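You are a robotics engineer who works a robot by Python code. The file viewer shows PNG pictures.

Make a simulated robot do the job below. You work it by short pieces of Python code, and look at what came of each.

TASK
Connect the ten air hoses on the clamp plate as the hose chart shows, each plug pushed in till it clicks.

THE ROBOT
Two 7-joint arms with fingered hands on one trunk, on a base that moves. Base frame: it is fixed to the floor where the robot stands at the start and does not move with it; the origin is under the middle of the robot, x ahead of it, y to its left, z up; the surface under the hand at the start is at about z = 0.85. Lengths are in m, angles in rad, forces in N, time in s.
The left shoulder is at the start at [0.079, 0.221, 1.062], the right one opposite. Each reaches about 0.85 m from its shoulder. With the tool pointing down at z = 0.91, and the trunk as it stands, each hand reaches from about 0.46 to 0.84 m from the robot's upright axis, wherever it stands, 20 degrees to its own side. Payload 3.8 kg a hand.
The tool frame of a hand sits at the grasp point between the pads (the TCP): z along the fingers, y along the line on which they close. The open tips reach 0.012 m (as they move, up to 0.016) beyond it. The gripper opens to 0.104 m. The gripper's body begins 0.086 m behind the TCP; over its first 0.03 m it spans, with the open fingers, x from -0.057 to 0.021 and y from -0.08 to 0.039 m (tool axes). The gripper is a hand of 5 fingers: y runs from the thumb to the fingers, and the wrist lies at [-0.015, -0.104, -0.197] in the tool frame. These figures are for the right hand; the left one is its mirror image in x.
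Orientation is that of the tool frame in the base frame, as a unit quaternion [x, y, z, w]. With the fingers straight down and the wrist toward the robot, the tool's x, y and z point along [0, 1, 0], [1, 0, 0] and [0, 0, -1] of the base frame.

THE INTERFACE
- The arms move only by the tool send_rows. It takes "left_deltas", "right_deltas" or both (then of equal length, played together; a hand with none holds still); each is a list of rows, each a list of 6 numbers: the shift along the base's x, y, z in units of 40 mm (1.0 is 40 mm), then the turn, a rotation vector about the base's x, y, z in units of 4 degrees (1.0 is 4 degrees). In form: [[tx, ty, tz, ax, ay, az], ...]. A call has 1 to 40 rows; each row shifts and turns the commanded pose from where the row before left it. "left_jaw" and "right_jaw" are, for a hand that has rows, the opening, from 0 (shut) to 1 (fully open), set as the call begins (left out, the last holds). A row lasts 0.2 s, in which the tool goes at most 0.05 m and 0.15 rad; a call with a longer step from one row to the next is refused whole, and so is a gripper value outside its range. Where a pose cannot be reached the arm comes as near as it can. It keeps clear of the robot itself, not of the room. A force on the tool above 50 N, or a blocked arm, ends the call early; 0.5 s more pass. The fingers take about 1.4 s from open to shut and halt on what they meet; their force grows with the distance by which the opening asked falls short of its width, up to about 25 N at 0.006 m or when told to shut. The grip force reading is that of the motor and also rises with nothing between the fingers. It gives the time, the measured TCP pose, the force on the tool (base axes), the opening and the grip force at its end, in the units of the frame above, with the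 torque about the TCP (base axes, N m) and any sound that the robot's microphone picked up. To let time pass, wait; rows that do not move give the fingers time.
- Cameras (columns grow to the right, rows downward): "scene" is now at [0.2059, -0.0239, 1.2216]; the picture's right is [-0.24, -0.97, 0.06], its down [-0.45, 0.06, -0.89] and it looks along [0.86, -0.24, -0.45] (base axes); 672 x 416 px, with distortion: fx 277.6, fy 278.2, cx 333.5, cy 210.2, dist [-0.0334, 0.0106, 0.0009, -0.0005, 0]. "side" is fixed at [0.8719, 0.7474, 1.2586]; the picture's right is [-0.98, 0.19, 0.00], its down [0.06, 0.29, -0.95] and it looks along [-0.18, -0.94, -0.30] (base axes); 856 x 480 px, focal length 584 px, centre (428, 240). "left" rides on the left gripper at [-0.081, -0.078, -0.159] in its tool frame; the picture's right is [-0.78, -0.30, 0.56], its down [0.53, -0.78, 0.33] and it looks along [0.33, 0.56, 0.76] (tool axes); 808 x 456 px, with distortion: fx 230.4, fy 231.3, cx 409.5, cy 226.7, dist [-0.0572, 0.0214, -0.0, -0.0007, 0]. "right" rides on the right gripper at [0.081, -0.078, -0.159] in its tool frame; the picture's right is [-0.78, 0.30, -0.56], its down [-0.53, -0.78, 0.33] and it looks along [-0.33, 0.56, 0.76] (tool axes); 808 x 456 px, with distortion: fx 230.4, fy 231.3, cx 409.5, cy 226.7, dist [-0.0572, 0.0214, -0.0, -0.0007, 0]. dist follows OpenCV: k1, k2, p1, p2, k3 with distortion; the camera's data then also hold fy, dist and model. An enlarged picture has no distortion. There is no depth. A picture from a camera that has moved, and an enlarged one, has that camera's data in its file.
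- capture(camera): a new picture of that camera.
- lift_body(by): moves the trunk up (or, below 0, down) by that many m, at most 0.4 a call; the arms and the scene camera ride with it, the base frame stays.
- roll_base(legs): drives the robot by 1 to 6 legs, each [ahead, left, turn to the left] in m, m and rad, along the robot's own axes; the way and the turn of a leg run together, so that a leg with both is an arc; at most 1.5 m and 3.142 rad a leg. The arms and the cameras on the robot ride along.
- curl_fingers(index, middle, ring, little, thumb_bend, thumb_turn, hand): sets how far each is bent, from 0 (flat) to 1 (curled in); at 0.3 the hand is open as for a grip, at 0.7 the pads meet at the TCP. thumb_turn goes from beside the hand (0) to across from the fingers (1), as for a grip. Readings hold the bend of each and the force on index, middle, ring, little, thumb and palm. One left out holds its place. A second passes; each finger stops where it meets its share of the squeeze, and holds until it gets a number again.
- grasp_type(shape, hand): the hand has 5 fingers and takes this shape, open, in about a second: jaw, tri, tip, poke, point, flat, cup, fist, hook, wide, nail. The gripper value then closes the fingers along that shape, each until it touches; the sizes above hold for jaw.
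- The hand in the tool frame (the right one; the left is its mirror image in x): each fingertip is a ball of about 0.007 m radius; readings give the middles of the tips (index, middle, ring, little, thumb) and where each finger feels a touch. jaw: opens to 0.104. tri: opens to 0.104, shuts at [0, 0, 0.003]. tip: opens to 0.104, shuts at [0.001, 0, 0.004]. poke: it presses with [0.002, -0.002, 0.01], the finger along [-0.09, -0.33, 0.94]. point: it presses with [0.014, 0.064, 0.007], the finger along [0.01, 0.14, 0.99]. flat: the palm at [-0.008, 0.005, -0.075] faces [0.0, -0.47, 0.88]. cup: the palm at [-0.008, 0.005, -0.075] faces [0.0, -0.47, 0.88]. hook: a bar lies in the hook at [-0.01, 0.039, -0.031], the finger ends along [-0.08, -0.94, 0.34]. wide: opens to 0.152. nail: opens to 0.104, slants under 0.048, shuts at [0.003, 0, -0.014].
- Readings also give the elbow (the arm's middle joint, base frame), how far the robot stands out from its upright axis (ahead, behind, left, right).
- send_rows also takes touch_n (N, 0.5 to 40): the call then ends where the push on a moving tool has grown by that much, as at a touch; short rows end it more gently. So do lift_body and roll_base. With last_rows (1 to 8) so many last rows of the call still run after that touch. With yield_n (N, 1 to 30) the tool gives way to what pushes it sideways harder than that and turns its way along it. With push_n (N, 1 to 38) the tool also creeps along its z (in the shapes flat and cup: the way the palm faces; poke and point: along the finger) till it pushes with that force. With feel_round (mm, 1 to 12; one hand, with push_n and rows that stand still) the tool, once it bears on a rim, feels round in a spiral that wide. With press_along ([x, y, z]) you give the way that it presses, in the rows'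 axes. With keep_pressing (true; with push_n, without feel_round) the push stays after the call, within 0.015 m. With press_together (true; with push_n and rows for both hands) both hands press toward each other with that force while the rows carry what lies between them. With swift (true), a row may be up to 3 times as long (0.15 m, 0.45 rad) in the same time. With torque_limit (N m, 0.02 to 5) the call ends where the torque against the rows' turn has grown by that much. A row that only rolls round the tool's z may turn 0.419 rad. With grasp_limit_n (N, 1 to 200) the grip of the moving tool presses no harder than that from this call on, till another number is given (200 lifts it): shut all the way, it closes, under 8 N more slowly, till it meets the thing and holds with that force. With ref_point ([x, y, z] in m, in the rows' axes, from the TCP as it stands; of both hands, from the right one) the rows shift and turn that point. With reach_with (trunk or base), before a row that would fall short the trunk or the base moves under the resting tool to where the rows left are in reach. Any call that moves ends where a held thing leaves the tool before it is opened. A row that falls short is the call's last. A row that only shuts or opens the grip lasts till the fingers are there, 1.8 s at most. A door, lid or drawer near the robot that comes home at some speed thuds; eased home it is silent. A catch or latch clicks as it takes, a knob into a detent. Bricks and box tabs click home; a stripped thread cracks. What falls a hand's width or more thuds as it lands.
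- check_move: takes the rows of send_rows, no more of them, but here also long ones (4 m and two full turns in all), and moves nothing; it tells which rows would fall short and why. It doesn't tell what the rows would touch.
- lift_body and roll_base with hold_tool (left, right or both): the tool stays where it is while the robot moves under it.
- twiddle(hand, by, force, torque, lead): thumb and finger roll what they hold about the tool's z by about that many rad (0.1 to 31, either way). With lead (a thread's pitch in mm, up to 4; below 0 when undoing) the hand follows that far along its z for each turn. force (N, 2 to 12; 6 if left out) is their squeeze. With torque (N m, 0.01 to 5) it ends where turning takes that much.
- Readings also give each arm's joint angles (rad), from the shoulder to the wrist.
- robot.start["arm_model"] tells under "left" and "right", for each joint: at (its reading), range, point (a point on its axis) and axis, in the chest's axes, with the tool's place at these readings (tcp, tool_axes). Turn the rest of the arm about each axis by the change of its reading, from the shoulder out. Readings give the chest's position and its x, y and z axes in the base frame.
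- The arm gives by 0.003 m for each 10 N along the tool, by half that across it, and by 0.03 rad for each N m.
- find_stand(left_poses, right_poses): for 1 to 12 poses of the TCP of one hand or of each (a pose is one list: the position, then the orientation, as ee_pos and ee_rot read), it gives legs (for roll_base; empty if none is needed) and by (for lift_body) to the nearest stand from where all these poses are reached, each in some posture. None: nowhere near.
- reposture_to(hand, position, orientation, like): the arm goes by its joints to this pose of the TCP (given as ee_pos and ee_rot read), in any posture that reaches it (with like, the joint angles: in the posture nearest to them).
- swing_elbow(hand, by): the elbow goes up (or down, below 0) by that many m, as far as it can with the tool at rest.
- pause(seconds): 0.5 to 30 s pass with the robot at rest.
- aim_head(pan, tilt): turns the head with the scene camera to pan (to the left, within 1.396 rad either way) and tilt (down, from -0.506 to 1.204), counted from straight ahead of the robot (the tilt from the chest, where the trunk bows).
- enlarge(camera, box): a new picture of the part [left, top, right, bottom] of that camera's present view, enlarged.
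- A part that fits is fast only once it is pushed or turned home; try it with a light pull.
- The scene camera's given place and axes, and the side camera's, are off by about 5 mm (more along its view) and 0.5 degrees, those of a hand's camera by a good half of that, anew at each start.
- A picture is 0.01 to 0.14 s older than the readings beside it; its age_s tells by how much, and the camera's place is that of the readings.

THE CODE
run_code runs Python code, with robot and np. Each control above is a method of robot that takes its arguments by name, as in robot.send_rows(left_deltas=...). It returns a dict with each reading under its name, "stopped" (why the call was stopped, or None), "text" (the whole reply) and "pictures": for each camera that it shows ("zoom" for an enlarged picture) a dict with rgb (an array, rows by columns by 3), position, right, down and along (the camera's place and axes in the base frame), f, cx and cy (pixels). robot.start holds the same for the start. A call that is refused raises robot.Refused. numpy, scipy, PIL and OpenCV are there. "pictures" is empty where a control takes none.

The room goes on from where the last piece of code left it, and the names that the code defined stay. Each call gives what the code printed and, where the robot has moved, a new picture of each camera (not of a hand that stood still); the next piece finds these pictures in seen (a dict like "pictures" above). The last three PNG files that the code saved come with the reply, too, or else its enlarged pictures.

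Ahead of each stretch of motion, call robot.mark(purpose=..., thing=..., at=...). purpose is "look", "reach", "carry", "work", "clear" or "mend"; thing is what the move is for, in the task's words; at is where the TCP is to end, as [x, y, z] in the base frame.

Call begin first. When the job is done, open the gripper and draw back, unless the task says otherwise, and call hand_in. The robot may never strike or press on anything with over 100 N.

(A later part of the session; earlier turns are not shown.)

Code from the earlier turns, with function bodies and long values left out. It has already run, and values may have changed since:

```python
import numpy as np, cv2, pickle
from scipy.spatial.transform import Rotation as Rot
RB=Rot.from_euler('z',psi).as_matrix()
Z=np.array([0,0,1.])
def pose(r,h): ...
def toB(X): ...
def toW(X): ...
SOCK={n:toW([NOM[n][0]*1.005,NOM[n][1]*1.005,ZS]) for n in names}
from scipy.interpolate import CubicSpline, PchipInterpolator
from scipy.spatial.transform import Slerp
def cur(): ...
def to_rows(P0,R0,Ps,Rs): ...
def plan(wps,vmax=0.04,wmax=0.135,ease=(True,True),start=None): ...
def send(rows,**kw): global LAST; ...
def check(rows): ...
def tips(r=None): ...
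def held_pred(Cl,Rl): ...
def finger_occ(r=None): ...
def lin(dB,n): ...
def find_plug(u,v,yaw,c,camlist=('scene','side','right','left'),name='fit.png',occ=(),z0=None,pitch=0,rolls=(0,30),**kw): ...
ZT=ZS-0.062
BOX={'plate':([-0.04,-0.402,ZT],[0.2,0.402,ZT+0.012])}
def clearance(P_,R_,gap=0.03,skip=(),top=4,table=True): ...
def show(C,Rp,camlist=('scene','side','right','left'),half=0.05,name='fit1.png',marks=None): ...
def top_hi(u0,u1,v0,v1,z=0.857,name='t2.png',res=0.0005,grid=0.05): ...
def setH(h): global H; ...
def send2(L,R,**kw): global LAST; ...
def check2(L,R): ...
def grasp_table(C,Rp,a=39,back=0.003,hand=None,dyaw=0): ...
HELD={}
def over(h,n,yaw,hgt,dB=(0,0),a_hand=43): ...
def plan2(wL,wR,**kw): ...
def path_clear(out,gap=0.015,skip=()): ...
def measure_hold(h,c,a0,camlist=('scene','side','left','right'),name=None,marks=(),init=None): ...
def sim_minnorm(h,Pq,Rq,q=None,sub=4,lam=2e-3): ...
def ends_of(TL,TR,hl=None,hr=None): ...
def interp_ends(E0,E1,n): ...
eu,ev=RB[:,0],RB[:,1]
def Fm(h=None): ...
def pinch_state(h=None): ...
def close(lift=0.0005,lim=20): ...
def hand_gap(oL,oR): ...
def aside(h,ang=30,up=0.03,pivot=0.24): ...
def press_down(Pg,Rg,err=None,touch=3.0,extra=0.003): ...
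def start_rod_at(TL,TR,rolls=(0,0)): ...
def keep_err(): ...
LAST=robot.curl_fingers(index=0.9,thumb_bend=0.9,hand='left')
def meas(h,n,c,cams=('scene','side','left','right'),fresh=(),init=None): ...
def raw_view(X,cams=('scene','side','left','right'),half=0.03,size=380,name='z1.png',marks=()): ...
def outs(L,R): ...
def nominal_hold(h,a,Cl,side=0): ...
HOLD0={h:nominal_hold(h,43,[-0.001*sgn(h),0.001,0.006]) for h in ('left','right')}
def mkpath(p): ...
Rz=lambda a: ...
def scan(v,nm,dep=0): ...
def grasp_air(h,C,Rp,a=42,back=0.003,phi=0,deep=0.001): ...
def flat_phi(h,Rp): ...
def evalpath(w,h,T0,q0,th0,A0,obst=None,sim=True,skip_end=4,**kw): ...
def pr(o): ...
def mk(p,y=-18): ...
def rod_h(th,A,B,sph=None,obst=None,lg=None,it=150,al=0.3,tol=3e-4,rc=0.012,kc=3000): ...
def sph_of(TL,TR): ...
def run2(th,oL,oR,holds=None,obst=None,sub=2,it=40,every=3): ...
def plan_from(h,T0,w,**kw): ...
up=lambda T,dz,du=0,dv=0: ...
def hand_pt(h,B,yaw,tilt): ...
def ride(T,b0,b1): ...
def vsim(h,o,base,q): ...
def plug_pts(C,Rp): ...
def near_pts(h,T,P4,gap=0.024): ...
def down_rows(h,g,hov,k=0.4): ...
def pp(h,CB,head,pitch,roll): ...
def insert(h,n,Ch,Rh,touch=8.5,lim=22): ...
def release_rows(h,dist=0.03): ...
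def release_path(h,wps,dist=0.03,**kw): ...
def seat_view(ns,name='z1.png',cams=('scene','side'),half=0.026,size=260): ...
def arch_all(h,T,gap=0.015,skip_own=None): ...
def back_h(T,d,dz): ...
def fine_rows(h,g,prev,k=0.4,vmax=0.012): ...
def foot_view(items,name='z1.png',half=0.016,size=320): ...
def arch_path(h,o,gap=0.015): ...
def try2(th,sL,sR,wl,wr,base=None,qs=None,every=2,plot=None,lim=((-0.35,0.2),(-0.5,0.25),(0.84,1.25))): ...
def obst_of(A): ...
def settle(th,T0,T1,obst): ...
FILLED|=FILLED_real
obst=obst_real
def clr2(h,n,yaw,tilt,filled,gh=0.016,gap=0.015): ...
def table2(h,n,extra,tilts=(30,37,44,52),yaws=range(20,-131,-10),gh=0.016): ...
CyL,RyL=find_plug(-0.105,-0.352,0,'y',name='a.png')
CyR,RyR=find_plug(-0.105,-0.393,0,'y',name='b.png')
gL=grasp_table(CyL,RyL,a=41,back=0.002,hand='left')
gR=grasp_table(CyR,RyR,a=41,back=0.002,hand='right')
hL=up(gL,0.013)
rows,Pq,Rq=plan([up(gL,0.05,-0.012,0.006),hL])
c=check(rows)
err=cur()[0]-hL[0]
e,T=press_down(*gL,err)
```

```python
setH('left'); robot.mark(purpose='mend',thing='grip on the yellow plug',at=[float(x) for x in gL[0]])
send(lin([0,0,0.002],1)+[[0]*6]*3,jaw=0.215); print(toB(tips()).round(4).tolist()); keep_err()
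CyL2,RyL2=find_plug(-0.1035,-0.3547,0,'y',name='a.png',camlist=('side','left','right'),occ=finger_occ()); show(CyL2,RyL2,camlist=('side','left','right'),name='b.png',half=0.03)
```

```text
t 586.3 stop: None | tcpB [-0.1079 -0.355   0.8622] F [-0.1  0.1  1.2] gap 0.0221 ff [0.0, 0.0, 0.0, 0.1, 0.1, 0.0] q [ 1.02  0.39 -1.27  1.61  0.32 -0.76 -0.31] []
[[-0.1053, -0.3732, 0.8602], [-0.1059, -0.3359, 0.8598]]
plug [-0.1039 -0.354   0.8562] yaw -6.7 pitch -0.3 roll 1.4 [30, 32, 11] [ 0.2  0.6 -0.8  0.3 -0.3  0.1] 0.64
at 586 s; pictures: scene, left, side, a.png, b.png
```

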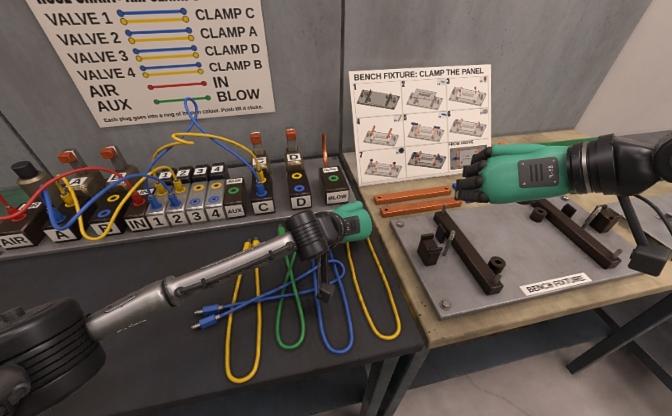

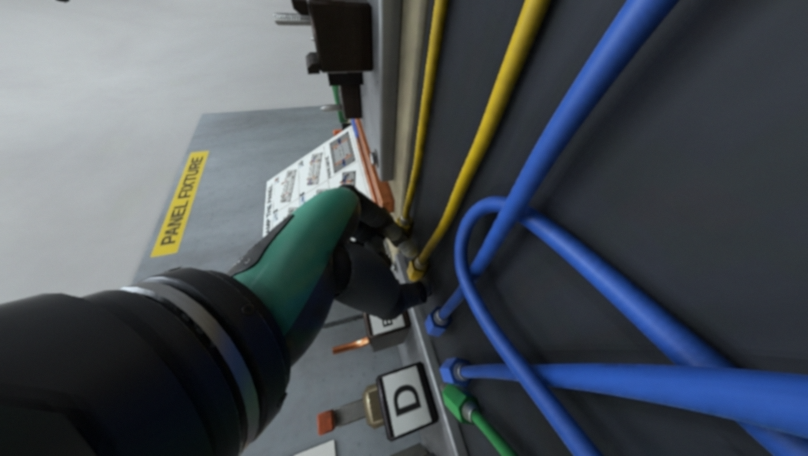

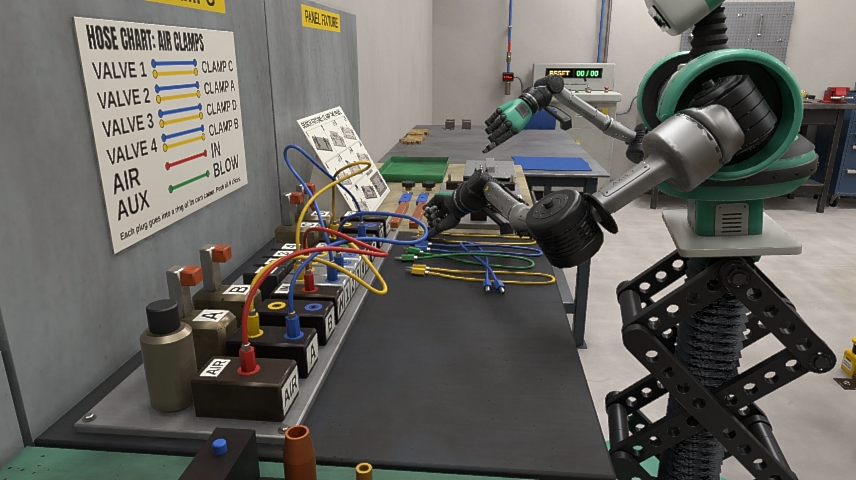

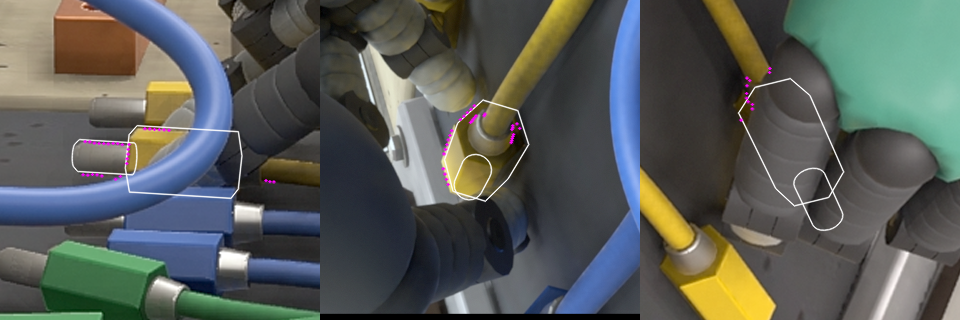

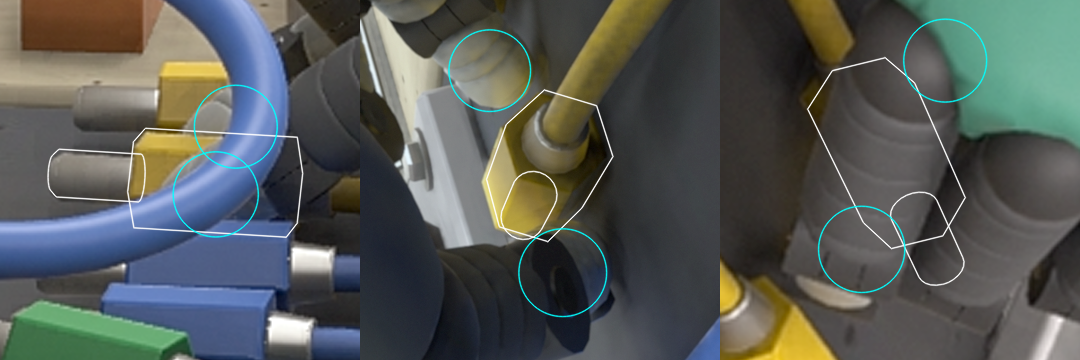

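```python
setH('left'); gL=grasp_table(CyL2,RyL2,a=44,back=0.002,hand='left',dyaw=3); gL=up(gL,-0.001)
Pc,Rc=cur(); rows,Pq,Rq=plan([gL],vmax=0.004,wmax=0.04,ease=(False,False))
send(rows+lin([0,0,-0.003],2)+[[0]*6],touch_n=5); print(toB(tips()).round(4).tolist(),toB(cur()[0])-toB(gL[0]))
F=Fm(); close(lift=-max(0.0005,(5-F[2])/2500),lim=20)
keep_err(); ChL,RhL=measure_hold('left','y',44,camlist=('side','left'),init=(CyL2,RyL2),name='a.png')
```

```text
t 588.0 stop: stopped in row 6 (left hand): the force on the tool changed by as much as was asked; the commanded pose now lies on the row's line, as far along as the tool got | tcpB [-0.1074 -0.353   0.8605] F [0.2 0.4 1.7] gap 0.0235 ff [0.7, 0.0, 0.0, 0.0, 0.9, 0.0] q [ 1.07  0.42 -1.3   1.6   0.5  -0.69 -0.43] []
[[-0.1063, -0.3713, 0.8584], [-0.1039, -0.3341, 0.858]] [0.0009 0.0008 0.0013]
t 589.8 stop: None | tcpB [-0.1072 -0.3543  0.8604] F [ 0.3 -0.9  4.6] gap 0.0114 ff [20.5, 0.0, 0.0, 0.1, 16.0, 0.0] q [ 1.07  0.42 -1.3   1.6   0.5  -0.68 -0.43] []
  touch [[-0.0007, 0.0102, 0.0053], None, None, None, [-0.0009, -0.007, 0.0039]]
   left pinch: tips dx -0.0013 dy 0.0248 dz 0.0029 force 20.5 16.0
held: Cl [-0.0008  0.0019  0.0048] a -42.8 side 1.4 axisB [ 0.996  -0.0896 -0.0068] tipB [-0.0765 -0.3589  0.8564] grip at -0.0002 [35, 33] [ 0.1  0.6 -0.5  0. ] 0.58
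at 590 s; pictures: scene, left, side, a.png
```

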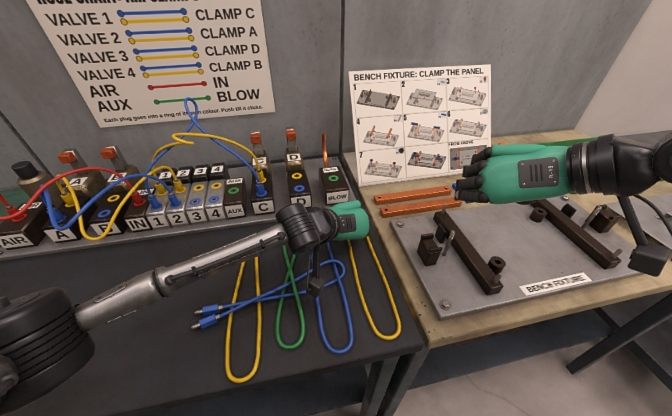

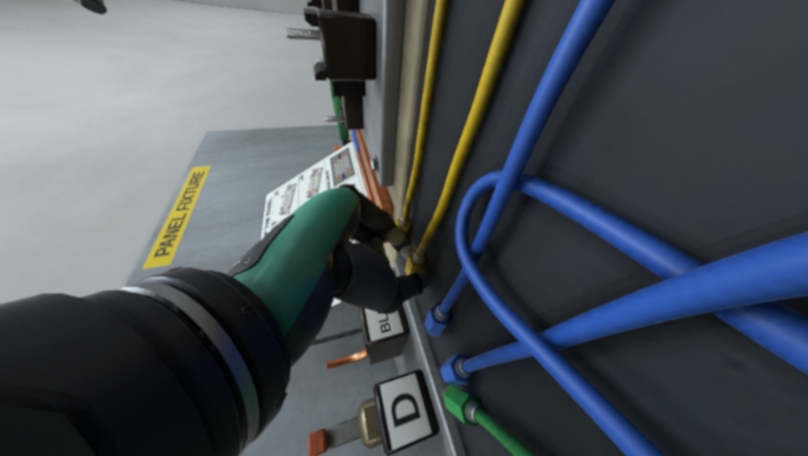

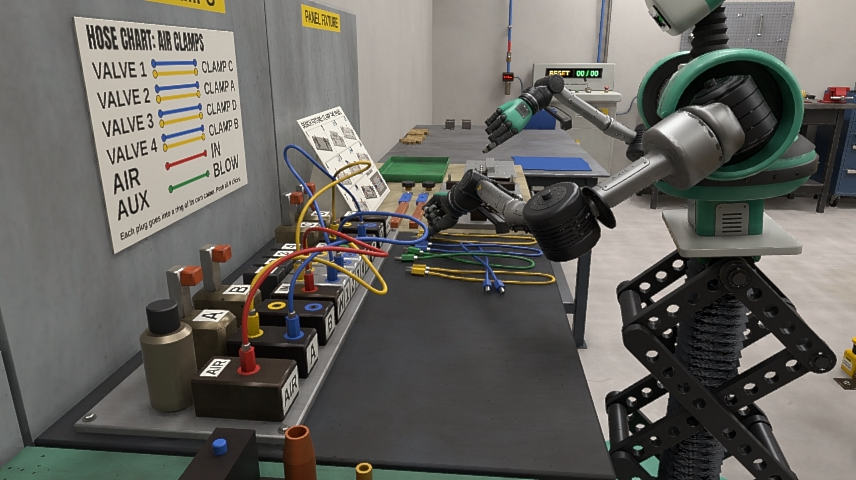

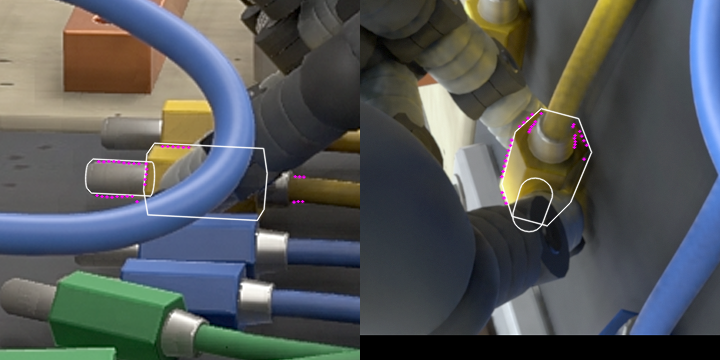

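```python
setH('left'); wl=aside('left',ang=33,up=0.04,pivot=0.25)
gR=grasp_table(CyR,RyR,a=43,back=0.002,hand='right'); wr=[up(gR,0.06,-0.01,-0.012)]
L,R,out=plan2(wl,wr); o=outs(L,R); print(hand_gap(*o),hand_gap((None,[wl[-1][0]],[wl[-1][1]]),(None,[gR[0]],[gR[1]]))); path_clear(o,gap=0.02); print(toB(wl[-1][0]))
if check2(L,R):
    robot.mark(purpose='reach',thing='second plug of the yellow hose for valve 3',at=[float(x) for x in gR[0]])
    send2(L,R,left_jaw=0.0,right_jaw=0.215,grasp_limit_n=24); pinch_state('left')
    setH('right'); CyR,RyR=find_plug(-0.103,-0.3947,0,'y',name='a.png',camlist=('scene','side','right','left'))
```

```text
0.067 0.061
left [(0.0588, 'plate', 'thT')]
right [(0.0506, 'bars', 'thT')]
[-0.1351 -0.215   0.9004]
8 rows: ['every row is in reach']
t 591.9 stop: None []
   L [-0.1361 -0.2132  0.8985] F [ 0.3  0.9 -0.4] gap 0.0109 ff [9.6, 0.0, 0.0, 0.1, 9.5, 0.0] q [ 0.91  0.63 -1.15  2.02  0.1  -1.26  0.08] elb [-0.4   0.13  1.  ]
   R [-0.1185 -0.4042  0.922 ] F [-0.8  0.4 -0.2] gap 0.0216 ff [0.0, 0.0, 0.1, 0.0, 0.0, 0.0] q [ 0.65  0.64 -0.5   1.76  1.24 -0.99 -1.53] elb [-0.55 -0.61  0.98]
   left pinch: tips dx 0.0024 dy 0.0243 dz 0.0014 force 9.6 9.5
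plug [-0.1017 -0.3951  0.8563] yaw -10.3 pitch -0.5 roll 2.1 [65, 42, 64, 62] [-0.7 -0.2 -0.5 -0.  -0.8 -1.2 -1.  -1.2] 0.67
at 593 s; pictures: scene, right, left, side, a.png
```

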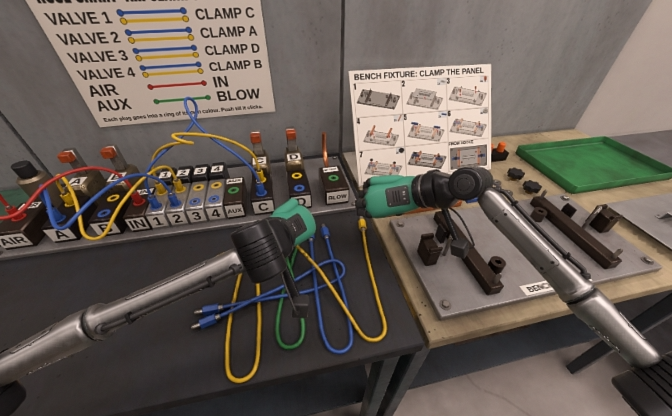

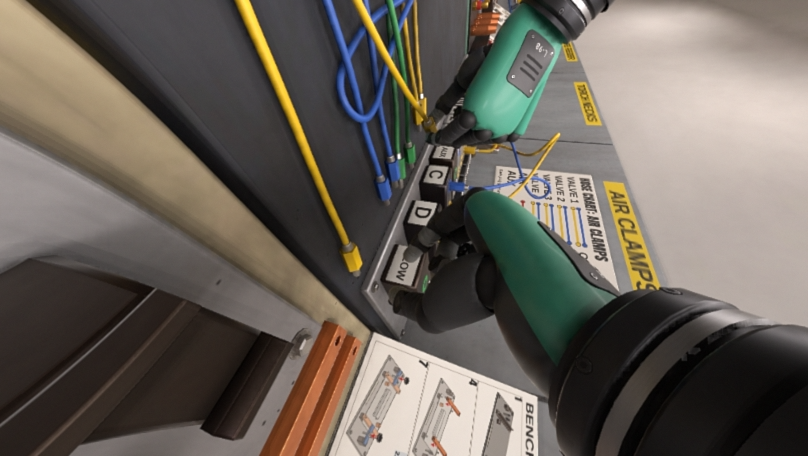

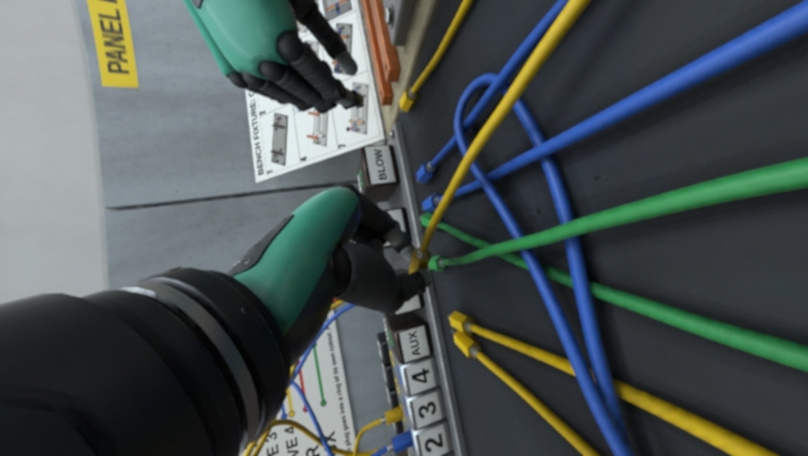

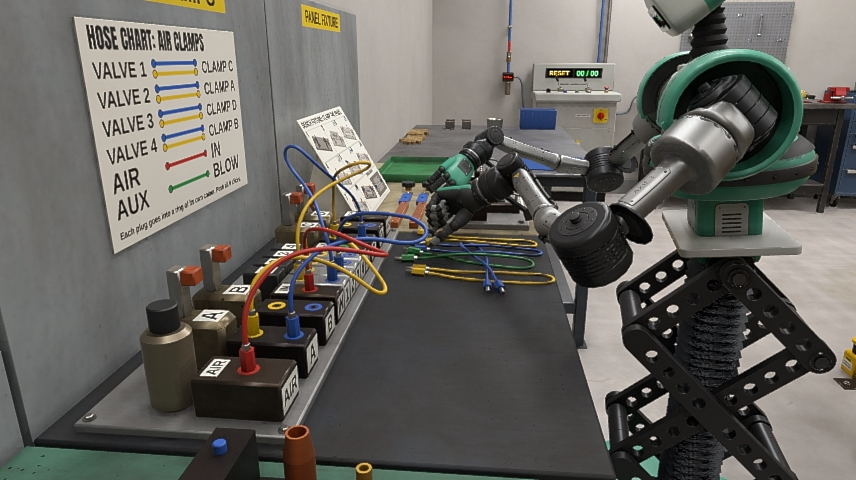

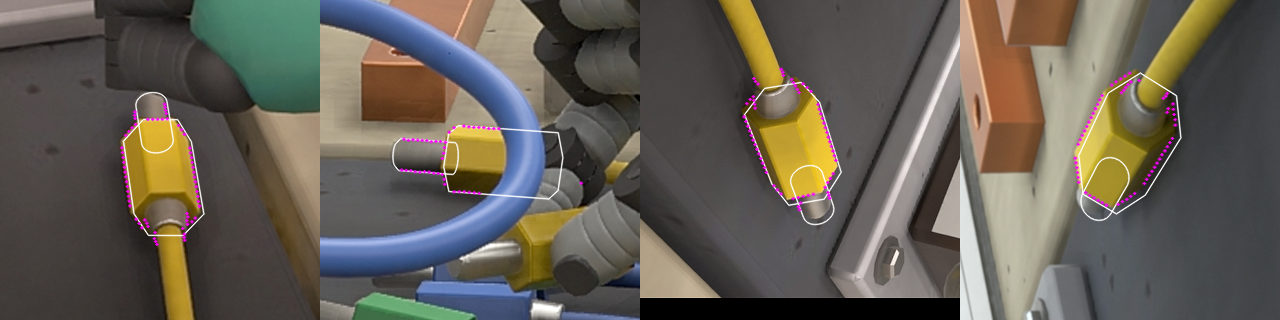

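```python
def pick(h,C,Rp,a=43,back=0.002,dyaw=0,jaw=0.215,lim=22,via=(),do_close=True):
    setH(h); g=grasp_table(C,Rp,a=a,back=back,hand=h,dyaw=dyaw); hv=up(g,0.012)
    rows,Pq,Rq=plan(list(via)+[hv],vmax=0.03); send(rows+[[0]*6],jaw=jaw)
    if LAST['stopped']: return g,False
    err=cur()[0]-hv[0]; print('  hover err',(err@RB).round(4))
    e,T=press_down(g[0]-Z*0.0005,g[1],err,touch=4.5,extra=0.004)
    ok=abs(e[1])<0.003 and abs(e[0])<0.003 and T[:,2].max()<ZT+0.0112
    if ok and do_close:
        F=Fm(); r=send(lin([-0.6*e[0],-0.6*e[1],-max(0.0005,(5-F[2])/2500)],1)+[[0]*6]*6,jaw=0.0,grasp_limit_n=lim); pinch_state()
    return g,ok
CyR=CyR+ev*0.0004
gR,ok=pick('right',CyR,RyR)
keep_err(); ChR,RhR=measure_hold('right','y',43,camlist=('side','left','right'),init=(CyR,RyR),name='a.png'); pinch_state('left')
```

```text
t 593.9 stop: None | tcpB [-0.1057 -0.3963  0.8712] F [ 1.2 -0.1  0.1] gap 0.0216 ff [0.1, 0.0, 0.1, 0.0, 0.0, 0.0] q [ 0.58  0.56 -0.56  1.74  0.94 -0.85 -1.31] []
  hover err [ 0.0003 -0.0024 -0.0014]
t 595.6 stop: stopped in row 6 (right hand): the force on the tool changed by as much as was asked; the commanded pose now lies on the row's line, as far along as the tool got | tcpB [-0.1048 -0.3936  0.8602] F [-1.1  1.1  0.9] gap 0.0215 ff [0.6, 0.0, 0.0, 0.1, 0.9, 0.0] q [ 0.57  0.55 -0.56  1.72  0.95 -0.82 -1.34] []
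  off [0.0012 0.0004 0.0001] tips [[-0.0988, -0.3763, 0.8577], [-0.1052, -0.4123, 0.8573]]
t 597.4 stop: None | tcpB [-0.1055 -0.3939  0.8604] F [0.4 0.4 3.8] gap 0.0115 ff [19.5, 0.1, 0.0, 0.0, 17.9, 0.0] q [ 0.57  0.55 -0.57  1.72  0.94 -0.83 -1.33] []
   right pinch: tips dx 0.0018 dy 0.0249 dz 0.0019 force 19.5 17.9
held: Cl [ 0.0001 -0.0026  0.0042] a 41.0 side -1.9 axisB [ 0.9777 -0.2071 -0.035 ] tipB [-0.0756 -0.4028  0.8565] grip at -0.0003 [32, 28, 28] [-0.2  0.5 -0.2 -0.4  0.3 -0.1] 0.75
   left pinch: tips dx -0.0018 dy 0.0244 dz 0.0019 force 8.7 8.8
at 598 s; pictures: scene, right, side, a.png
```

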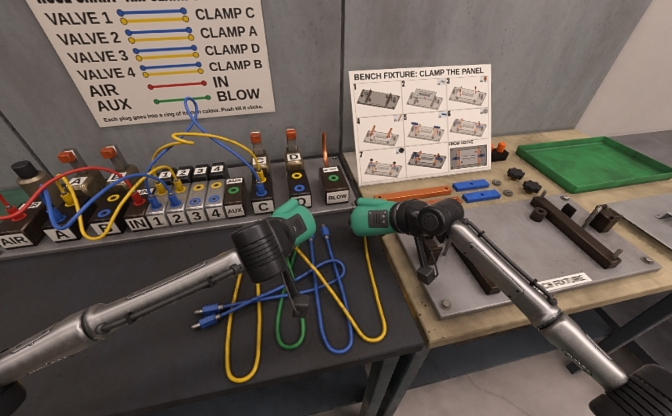

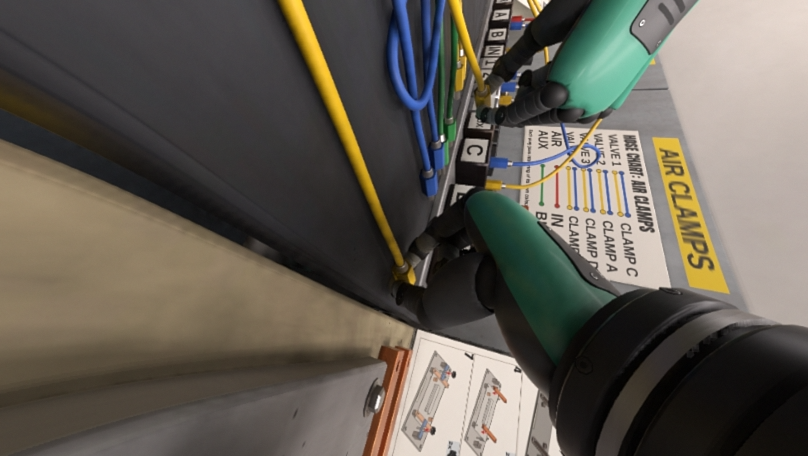

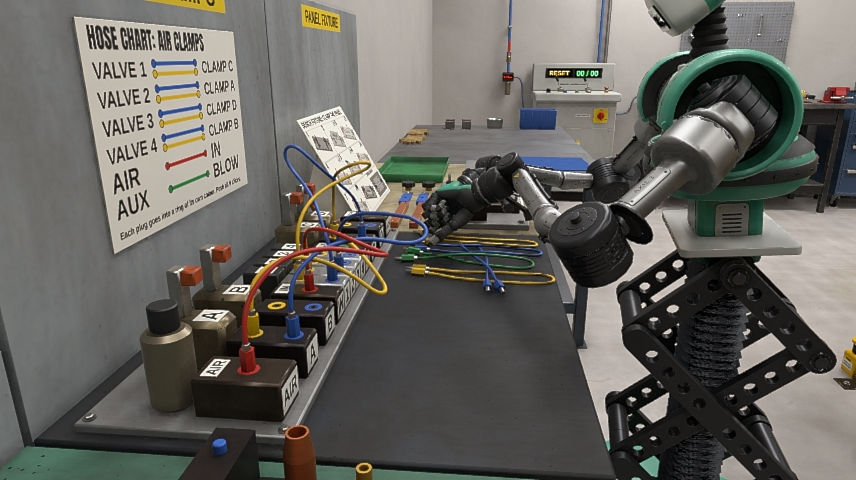

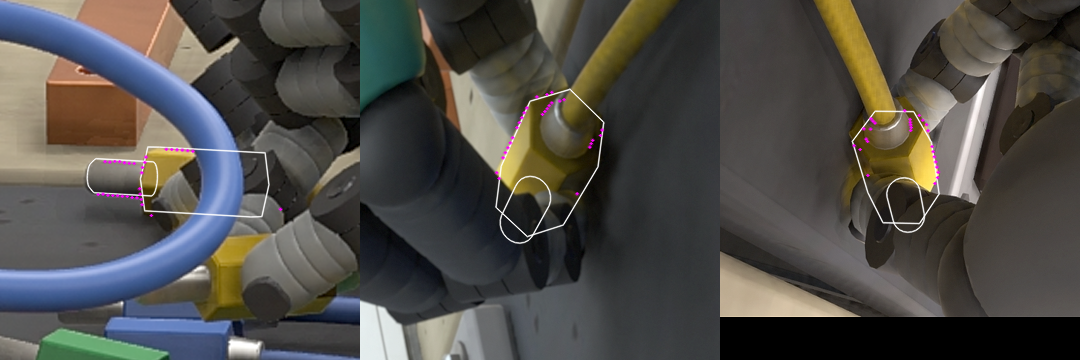

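```python
HELD['right']=nominal_hold('right',42,[-0.0005,0.0005,0.005]); HELD['left']=nominal_hold('left',43,[0.0,0.001,0.005])
TL,TR=pose(LAST,'left'),pose(LAST,'right'); th0=start_rod_at(TL,up(TR,0.002))
def go2(wl,wr,th,every=1,**kw):
    L,R,out=plan2(wl,wr,**kw); o=outs(L,R); th_,X_=run2(th,o[0],o[1],obst=obst,every=every)
    for h,oo in zip(('left','right'),o):
        setH(h); Q=sim_minnorm(h,oo[1],oo[2]); print('  ',h,'q6 %.2f..%.2f q4 %.2f q2 %.2f'%(Q[:,5].min(),Q[:,5].max(),Q[:,3].max(),Q[:,1].min()),Q[-1].round(2),arch_path(h,oo),min(clearance(P_,R_,0.015,top=1,table=False)[0] for P_,R_ in zip(oo[1],oo[2])))
    print('   gap',hand_gap(*o)); return L,R,th_,X_
cL=hand_pt('left',[-0.165,-0.11,1.02],-50,38); cR=hand_pt('right',[-0.15,-0.375,1.03],-32,36)
wl=[pp('left',[-0.15,-0.16,0.96],35,30,25),cL]; wr=[up(TR,0.025,-0.003),(toW([-0.125,-0.392,0.96]),None),cR]
L,R,th1,X1=go2(wl,wr,th0); ok=check2(L,R)
```

```text
myL [7, 8, 10, 11, 13, 15, 14, 13, 12, 11, 10, 9, 8, 6, 5, 4, 3, 3, 3, 3] myR [4, 5, 6, 7, 8, 9, 9, 9, 9, 8, 8, 7, 7, 6, 5, 5, 5, 5, 5, 5] end [-6.0, 3.0, 12.0, 6.0, 5.0, 11.0] U [-0.32 -0.25  1.12] contact 0
   left q6 -1.92..-1.04 q4 2.38 q2 0.48 [ 0.55  0.48 -0.43  2.37 -0.   -1.92  1.72] {} (0.0917, 'plate', 'idxT')
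   right q6 -1.69..-0.87 q4 2.09 q2 -0.11 [ 0.58 -0.11 -0.12  2.09  0.05 -1.69  0.78] {} (0.0316, 'bars', 'thT')
   gap 0.058
20 rows: ['every row is in reach']
at 598 s; pictures: scene, side
```

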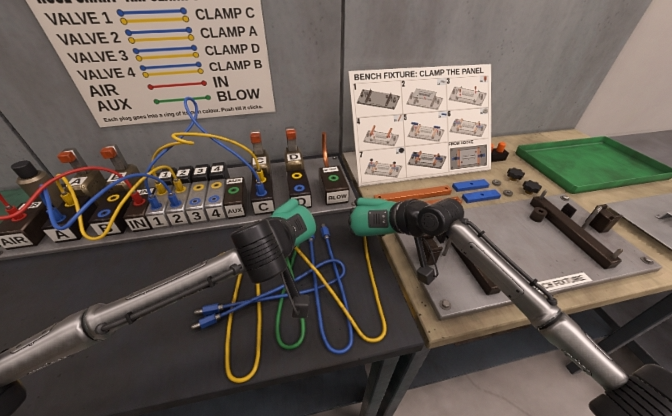

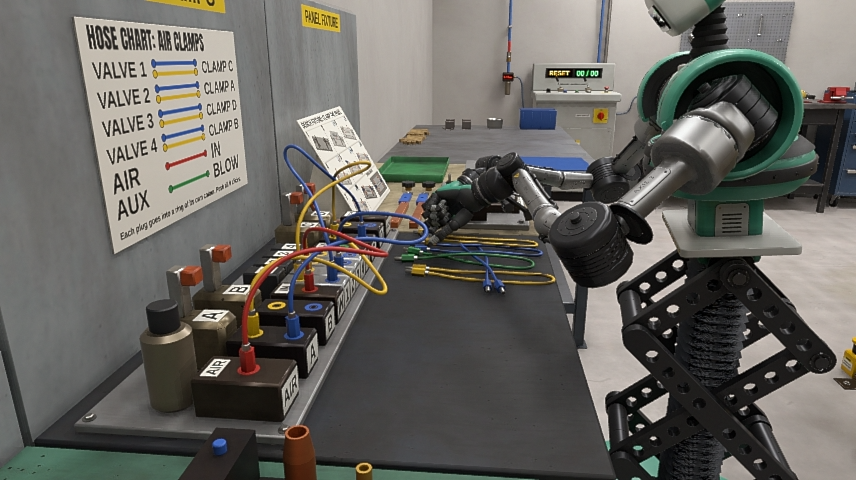

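```python
def joint_plan(KL,KR,vmax=0.04,wmax=0.135,ease=True):
    """KL,KR: lists of poses (first = start), passed at the same moments"""
    K=len(KL); cost=lambda A,B:((np.linalg.norm(B[0]-A[0])/vmax)**4+(Rot.from_matrix(B[1]@A[1].T).magnitude()/wmax)**4)**0.25
    seg=np.array([max(cost(KL[i],KL[i+1]),cost(KR[i],KR[i+1]),0.3) for i in range(K-1)]); s=np.r_[0,np.cumsum(seg)]; t=np.linspace(0,s[-1],600); cur_=[]
    for Ks in (KL,KR):
        Pd=PchipInterpolator(s,np.array([k[0]@RB for k in Ks]))(t)@RB.T; sl=Slerp(s,Rot.from_matrix(np.array([k[1] for k in Ks]))); Rd=sl(t)
        cur_.append((Pd,sl,((np.linalg.norm(np.diff(Pd,axis=0),axis=1)/vmax)**4+((Rd[1:]*Rd[:-1].inv()).magnitude()/wmax)**4)**0.25))
    c=np.r_[0,np.cumsum(np.maximum(cur_[0][2],cur_[1][2])+1e-9)]; a,b=([0.45,0.8],[0.7,0.35]) if ease else ([],[])
    w=np.array(a+[1.]*max(0,int(np.ceil(c[-1]-sum(a)-sum(b))))+b); tt=np.interp(np.cumsum(w)/w.sum()*c[-1],c,t); out=[]
    for Ks,(Pd,sl,_) in zip((KL,KR),cur_):
        Pq=np.array([np.interp(tt,t,Pd[:,k]) for k in range(3)]).T; Rq=sl(np.clip(tt,0,s[-1])).as_matrix(); out.append((to_rows(Ks[0][0],Ks[0][1],Pq,Rq),Pq,Rq))
    return out
def goj(kl,kr,th,every=1,sim=True,**kw):
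    o=joint_plan([pose(LAST,'left')]+kl,[pose(LAST,'right')]+kr,**kw); th_,X_=run2(th,o[0],o[1],obst=obst,every=every) if sim else (th,None)
    for h,oo in zip(('left','right'),o):
        setH(h); Q=sim_minnorm(h,oo[1],oo[2]); print('  ',h,'q6 %.2f..%.2f q4 %.2f q2 %.2f'%(Q[:,5].min(),Q[:,5].max(),Q[:,3].max(),Q[:,1].min()),Q[-1].round(2),arch_path(h,oo),min(clearance(P_,R_,0.015,top=1,table=False)[0] for P_,R_ in zip(oo[1],oo[2])))
    print('   gap',hand_gap(*o),len(o[0][0]),'rows'); return o[0][0],o[1][0],th_,X_
for nm,kl,kr in (
 ('A',[pp('left',[-0.14,-0.17,0.915],38,0,10),pp('left',[-0.155,-0.13,0.97],38,30,40),cL],[pp('right',[-0.105,-0.395,0.905],-20,0,0),pp('right',[-0.12,-0.40,0.975],-35,32,35),cR]),
 ('B',[pp('left',[-0.14,-0.16,0.92],42,-5,20),pp('left',[-0.155,-0.11,0.98],42,20,55),cL],[pp('right',[-0.105,-0.395,0.91],-22,0,5),pp('right',[-0.12,-0.41,0.985],-40,24,50),cR])):
    print(nm); L,R,th1,X1=goj(kl,kr,th0)
```

```text
A
   myL [6, 6, 7, 8, 9, 10, 11, 12, 11, 11, 11, 10, 9, 8, 7, 6, 5, 4, 3, 3, 3, 3] myR [4, 5, 6, 8, 9, 10, 11, 12, 11, 11, 11, 10, 9, 9, 8, 7, 7, 6, 6, 5, 5, 5] end [-6.0, 3.0, 12.0, 6.0, 5.0, 11.0] U [-0.32 -0.25  1.12] contact 0
   left q6 -1.92..-0.96 q4 2.43 q2 0.51 [ 0.57  0.51 -0.45  2.37  0.02 -1.92  1.76] {} (0.0915, 'plate', 'idxT')
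   right q6 -1.69..-0.85 q4 2.09 q2 -0.11 [ 0.58 -0.11 -0.12  2.09  0.05 -1.69  0.79] {} (0.0308, 'bars', 'thT')
   gap 0.061 22 rows
B
   myL [6, 6, 5, 5, 6, 7, 8, 9, 9, 10, 10, 9, 9, 8, 7, 6, 5, 4, 4, 3, 3, 2, 3] myR [3, 4, 5, 6, 7, 8, 9, 9, 10, 10, 10, 9, 9, 8, 8, 7, 6, 6, 5, 5, 5, 5, 5] end [-6.0, 3.0, 12.0, 6.0, 5.0, 11.0] U [-0.32 -0.25  1.12] contact 0
   left q6 -1.92..-1.07 q4 2.45 q2 0.46 [ 0.54  0.46 -0.42  2.37 -0.03 -1.92  1.69] {} (0.0904, 'plate', 'idxT')
   right q6 -1.68..-0.77 q4 2.15 q2 -0.40 [ 0.56 -0.4   0.02  2.09 -0.17 -1.68  0.52] {} (0.0306, 'bars', 'th0')
   gap 0.061 23 rows
at 598 s; pictures: none, as the robot has not moved
```

```python
if check2(L,R):
    robot.mark(purpose='carry',thing='yellow hose from valve 3 to clamp D',at=[float(x) for x in SOCK['3y']+Z*0.04])
    send2(L,R,left_jaw=0.0,right_jaw=0.0,grasp_limit_n=24)
    for h in ('left','right'): pinch_state(h)
    keep_err()
    setH('left'); ChL,RhL=measure_hold('left','y',41,camlist=('scene','side','left'),init=held_pred(*HELD['left']),name='a.png')
    setH('right'); ChR,RhR=measure_hold('right','y',47,camlist=('scene','side','right'),init=held_pred(*HELD['right']),name='b.png')
```

```text
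23 rows: ['every row is in reach']
t 602.7 stop: None []
   L [-0.1668 -0.1078  1.0223] F [-0.3  0.2 -1.4] gap 0.012 ff [9.9, 0.0, 0.0, 0.0, 9.8, 0.0] q [ 0.54  0.45 -0.42  2.37 -0.03 -1.93  1.69] elb [-0.45  0.1   0.94]
   R [-0.1519 -0.3774  1.0311] F [ 0.1 -0.6  0.6] gap 0.0125 ff [9.3, 0.1, 0.0, 0.1, 9.1, 0.1] q [ 0.64  0.22 -0.28  2.09  0.29 -1.64  1.08] elb [-0.52 -0.51  0.94]
   left pinch: tips dx -0.0018 dy 0.0244 dz 0.0019 force 9.9 9.8
   right pinch: tips dx 0.0005 dy 0.0258 dz 0.0019 force 9.3 9.1
held: Cl [-0.0035  0.0017  0.006 ] a -54.8 side 2.3 axisB [-0.1993  0.2188 -0.9552] tipB [-0.1663 -0.1045  0.9929] grip at 0.0011 [36, 28, 35] [ 0.   0.1 -0.5 -0.3 -0.2  0.4] 0.69
held: Cl [0.0014 0.0014 0.0061] a 58.4 side 2.3 axisB [-0.1698 -0.3401 -0.9249] tipB [-0.1529 -0.3837  1.0011] grip at -0.0011 [32, 23, 37] [-0.1 -0.1 -0.2 -0.1  0.   0.2] 0.67
at 603 s; pictures: scene, right, left, side, a.png, b.png
```

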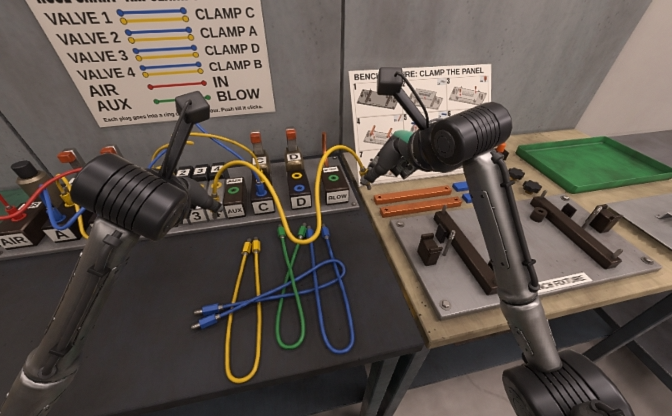

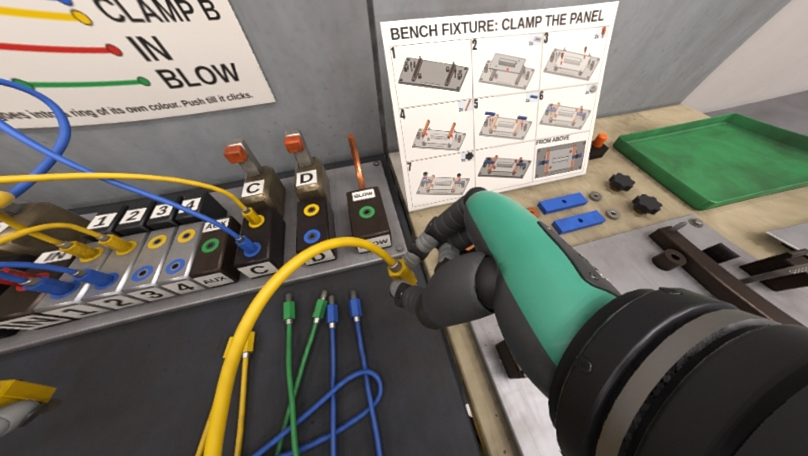

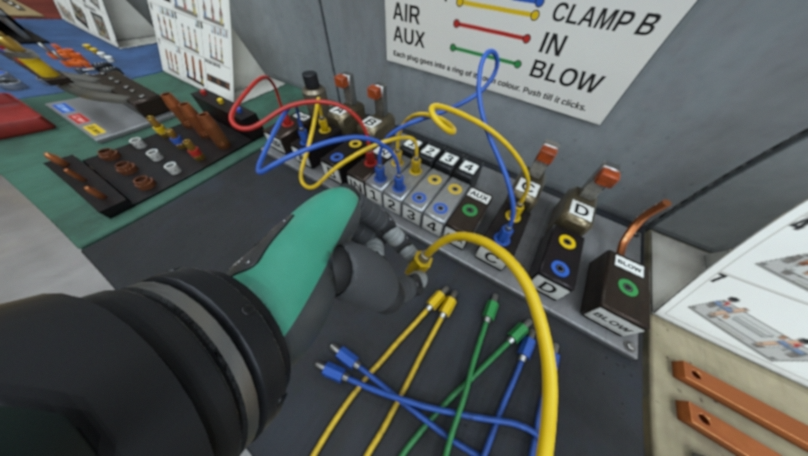

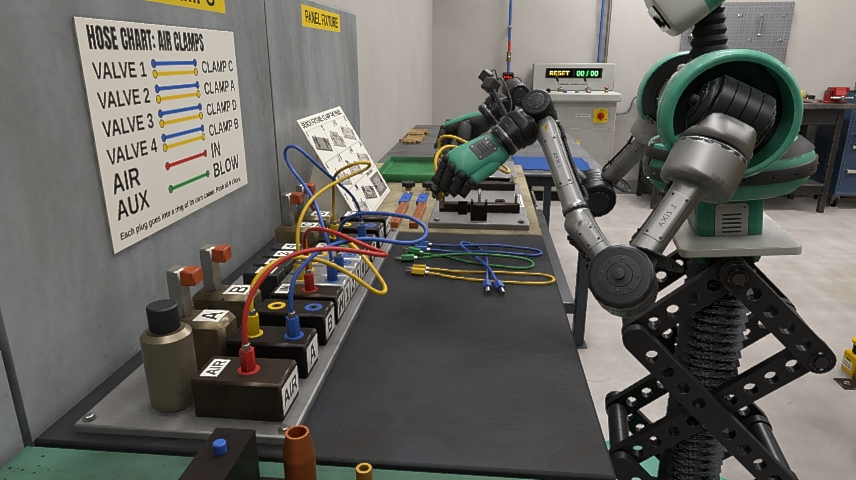

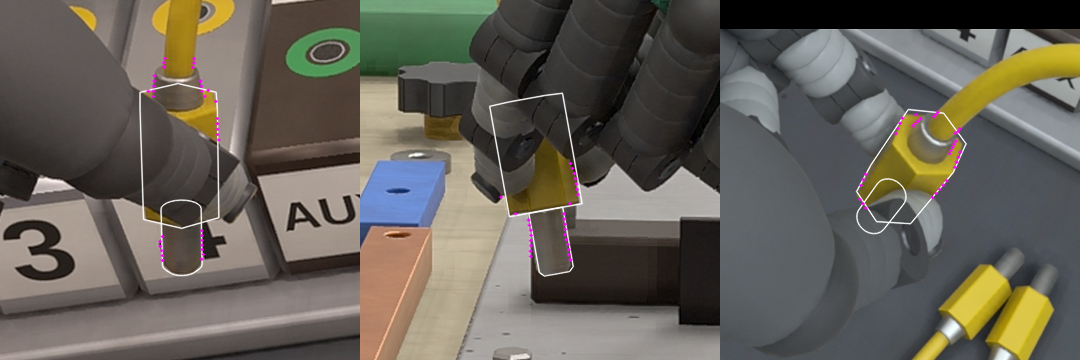

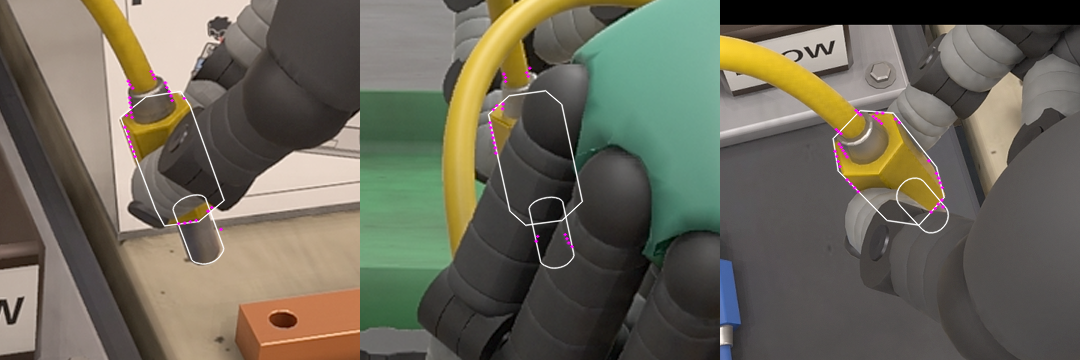

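```python
TL,TR=pose(LAST,'left'),pose(LAST,'right')
for A,B in interp_ends(ends_of(cL,cR,HOLD0['left'],HOLD0['right']),ends_of(TL,TR),3): th1,X1,info=rod_h(th1,A,B,it=100)
print('now',(info['mA']@TL[1]).round(0),(info['mB']@TR[1]).round(0))
eL=over('left','3y',-104,0.012,a_hand=47); eR=over('right','Dy',-42,0.012,a_hand=47)
kl=[hand_pt('left',[-0.105,-0.05,0.985],-88,48),hand_pt('left',[-0.01,-0.028,0.962],-103,49),eL]
kr=[hand_pt('right',[-0.09,-0.33,1.015],-38,42),hand_pt('right',[0.01,-0.28,0.98],-42,46),eR]
L,R,th2,X2=goj(kl,kr,th1,vmax=0.032); ok=check2(L,R)
print(clr2('right','Dy',-42,47,FILLED),clr2('left','3y',-104,47,FILLED))
```

```text
now [-4.  1. 13.] [ 3.  3. 12.]
   myL [0, 0, -1, -3, -4, -5, -6, -7, -8, -9, -10, -10, -10] myR [3, 4, 4, 5, 5, 5, 4, 3, 3, 2, 3, 3, 3] end [-4.0, -10.0, 13.0, 2.0, 3.0, 15.0] U [-0.1  -0.14  0.98] contact 37
   left q6 -1.99..-1.71 q4 2.37 q2 0.11 [ 1.01  0.11 -0.46  1.08 -0.54 -1.71  2.4 ] {'1y': (0.006, 'palmE', 12), 'Ab': (0.014, 'mid2', 11)} (0.0133, 'plug2y', 'idx0')
   right q6 -1.64..-0.95 q4 2.09 q2 -0.17 [ 0.98 -0.17 -0.43  1.03 -0.04 -0.95  1.41] {} (0.0186, 'bodyD', 'idxT')
   gap 0.054 13 rows
13 rows: ['every row is in reach']
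(np.float64(0.006160485411232696), 'BLOW', 'lit2') (np.float64(0.0058018920163819335), 'valves', 'lit2')
at 603 s; pictures: scene, side
```

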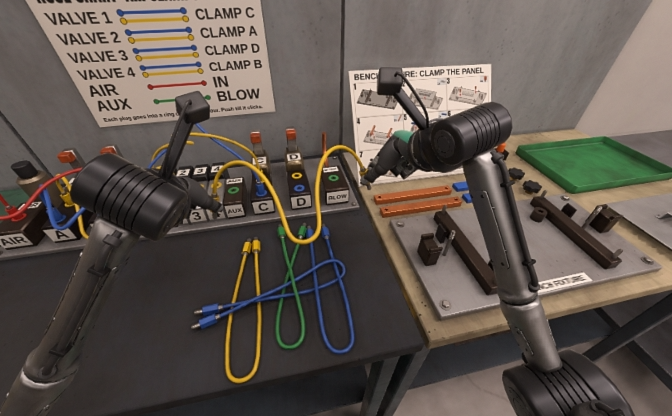

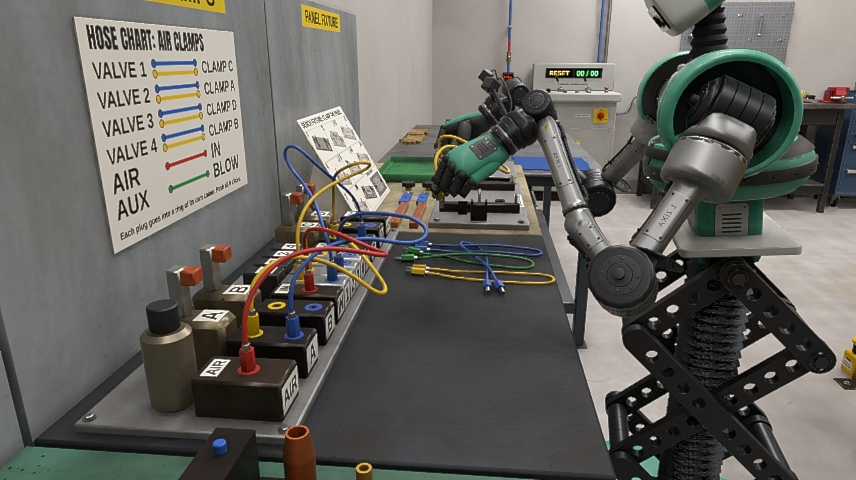

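```python
send2(L+[[0]*6],R+[[0]*6],left_jaw=0.0,right_jaw=0.0,grasp_limit_n=24)
for h in ('left','right'): pinch_state(h)
raw_view(SOCK['3y']+Z*0.02,half=0.035,size=330)
ChL,RhL,off=meas('left','3y','y',cams=('side','left','right'))
```

```text
t 606.5 stop: None []
   L [ 0.0524 -0.0238  0.952 ] F [-1.1 -0.4  0. ] gap 0.0114 ff [10.5, 0.0, 0.0, 0.0, 10.1, 0.1] q [ 1.    0.1  -0.44  1.08 -0.57 -1.7   2.4 ] elb [-0.36 -0.01  1.01]
   R [ 0.0546 -0.2613  0.9573] F [0.3 0.2 0.5] gap 0.0115 ff [9.6, 0.1, 0.1, 0.1, 9.6, 0.0] q [ 1.12  0.02 -0.81  1.03  0.21 -0.93  1.66] elb [-0.41 -0.45  1.04]
   left pinch: tips dx -0.0019 dy 0.0253 dz 0.0025 force 10.5 10.1
   right pinch: tips dx 0.0016 dy 0.0246 dz 0.0026 force 9.6 9.6
held: Cl [-0.0025  0.001   0.0074] a -53.8 side 0.4 axisB [-0.0988 -0.0602 -0.9933] tipB [ 0.0564 -0.0229  0.921 ] grip at -0.0011 [24, 35, 36] [ 0.  -0.1 -0.2 -0.3  0.1 -0.2] 0.82
  off [ 0.0014 -0.0019  0.0102] tilt 6.6
at 607 s; pictures: scene, right, left, side, z1.png, left.png
```

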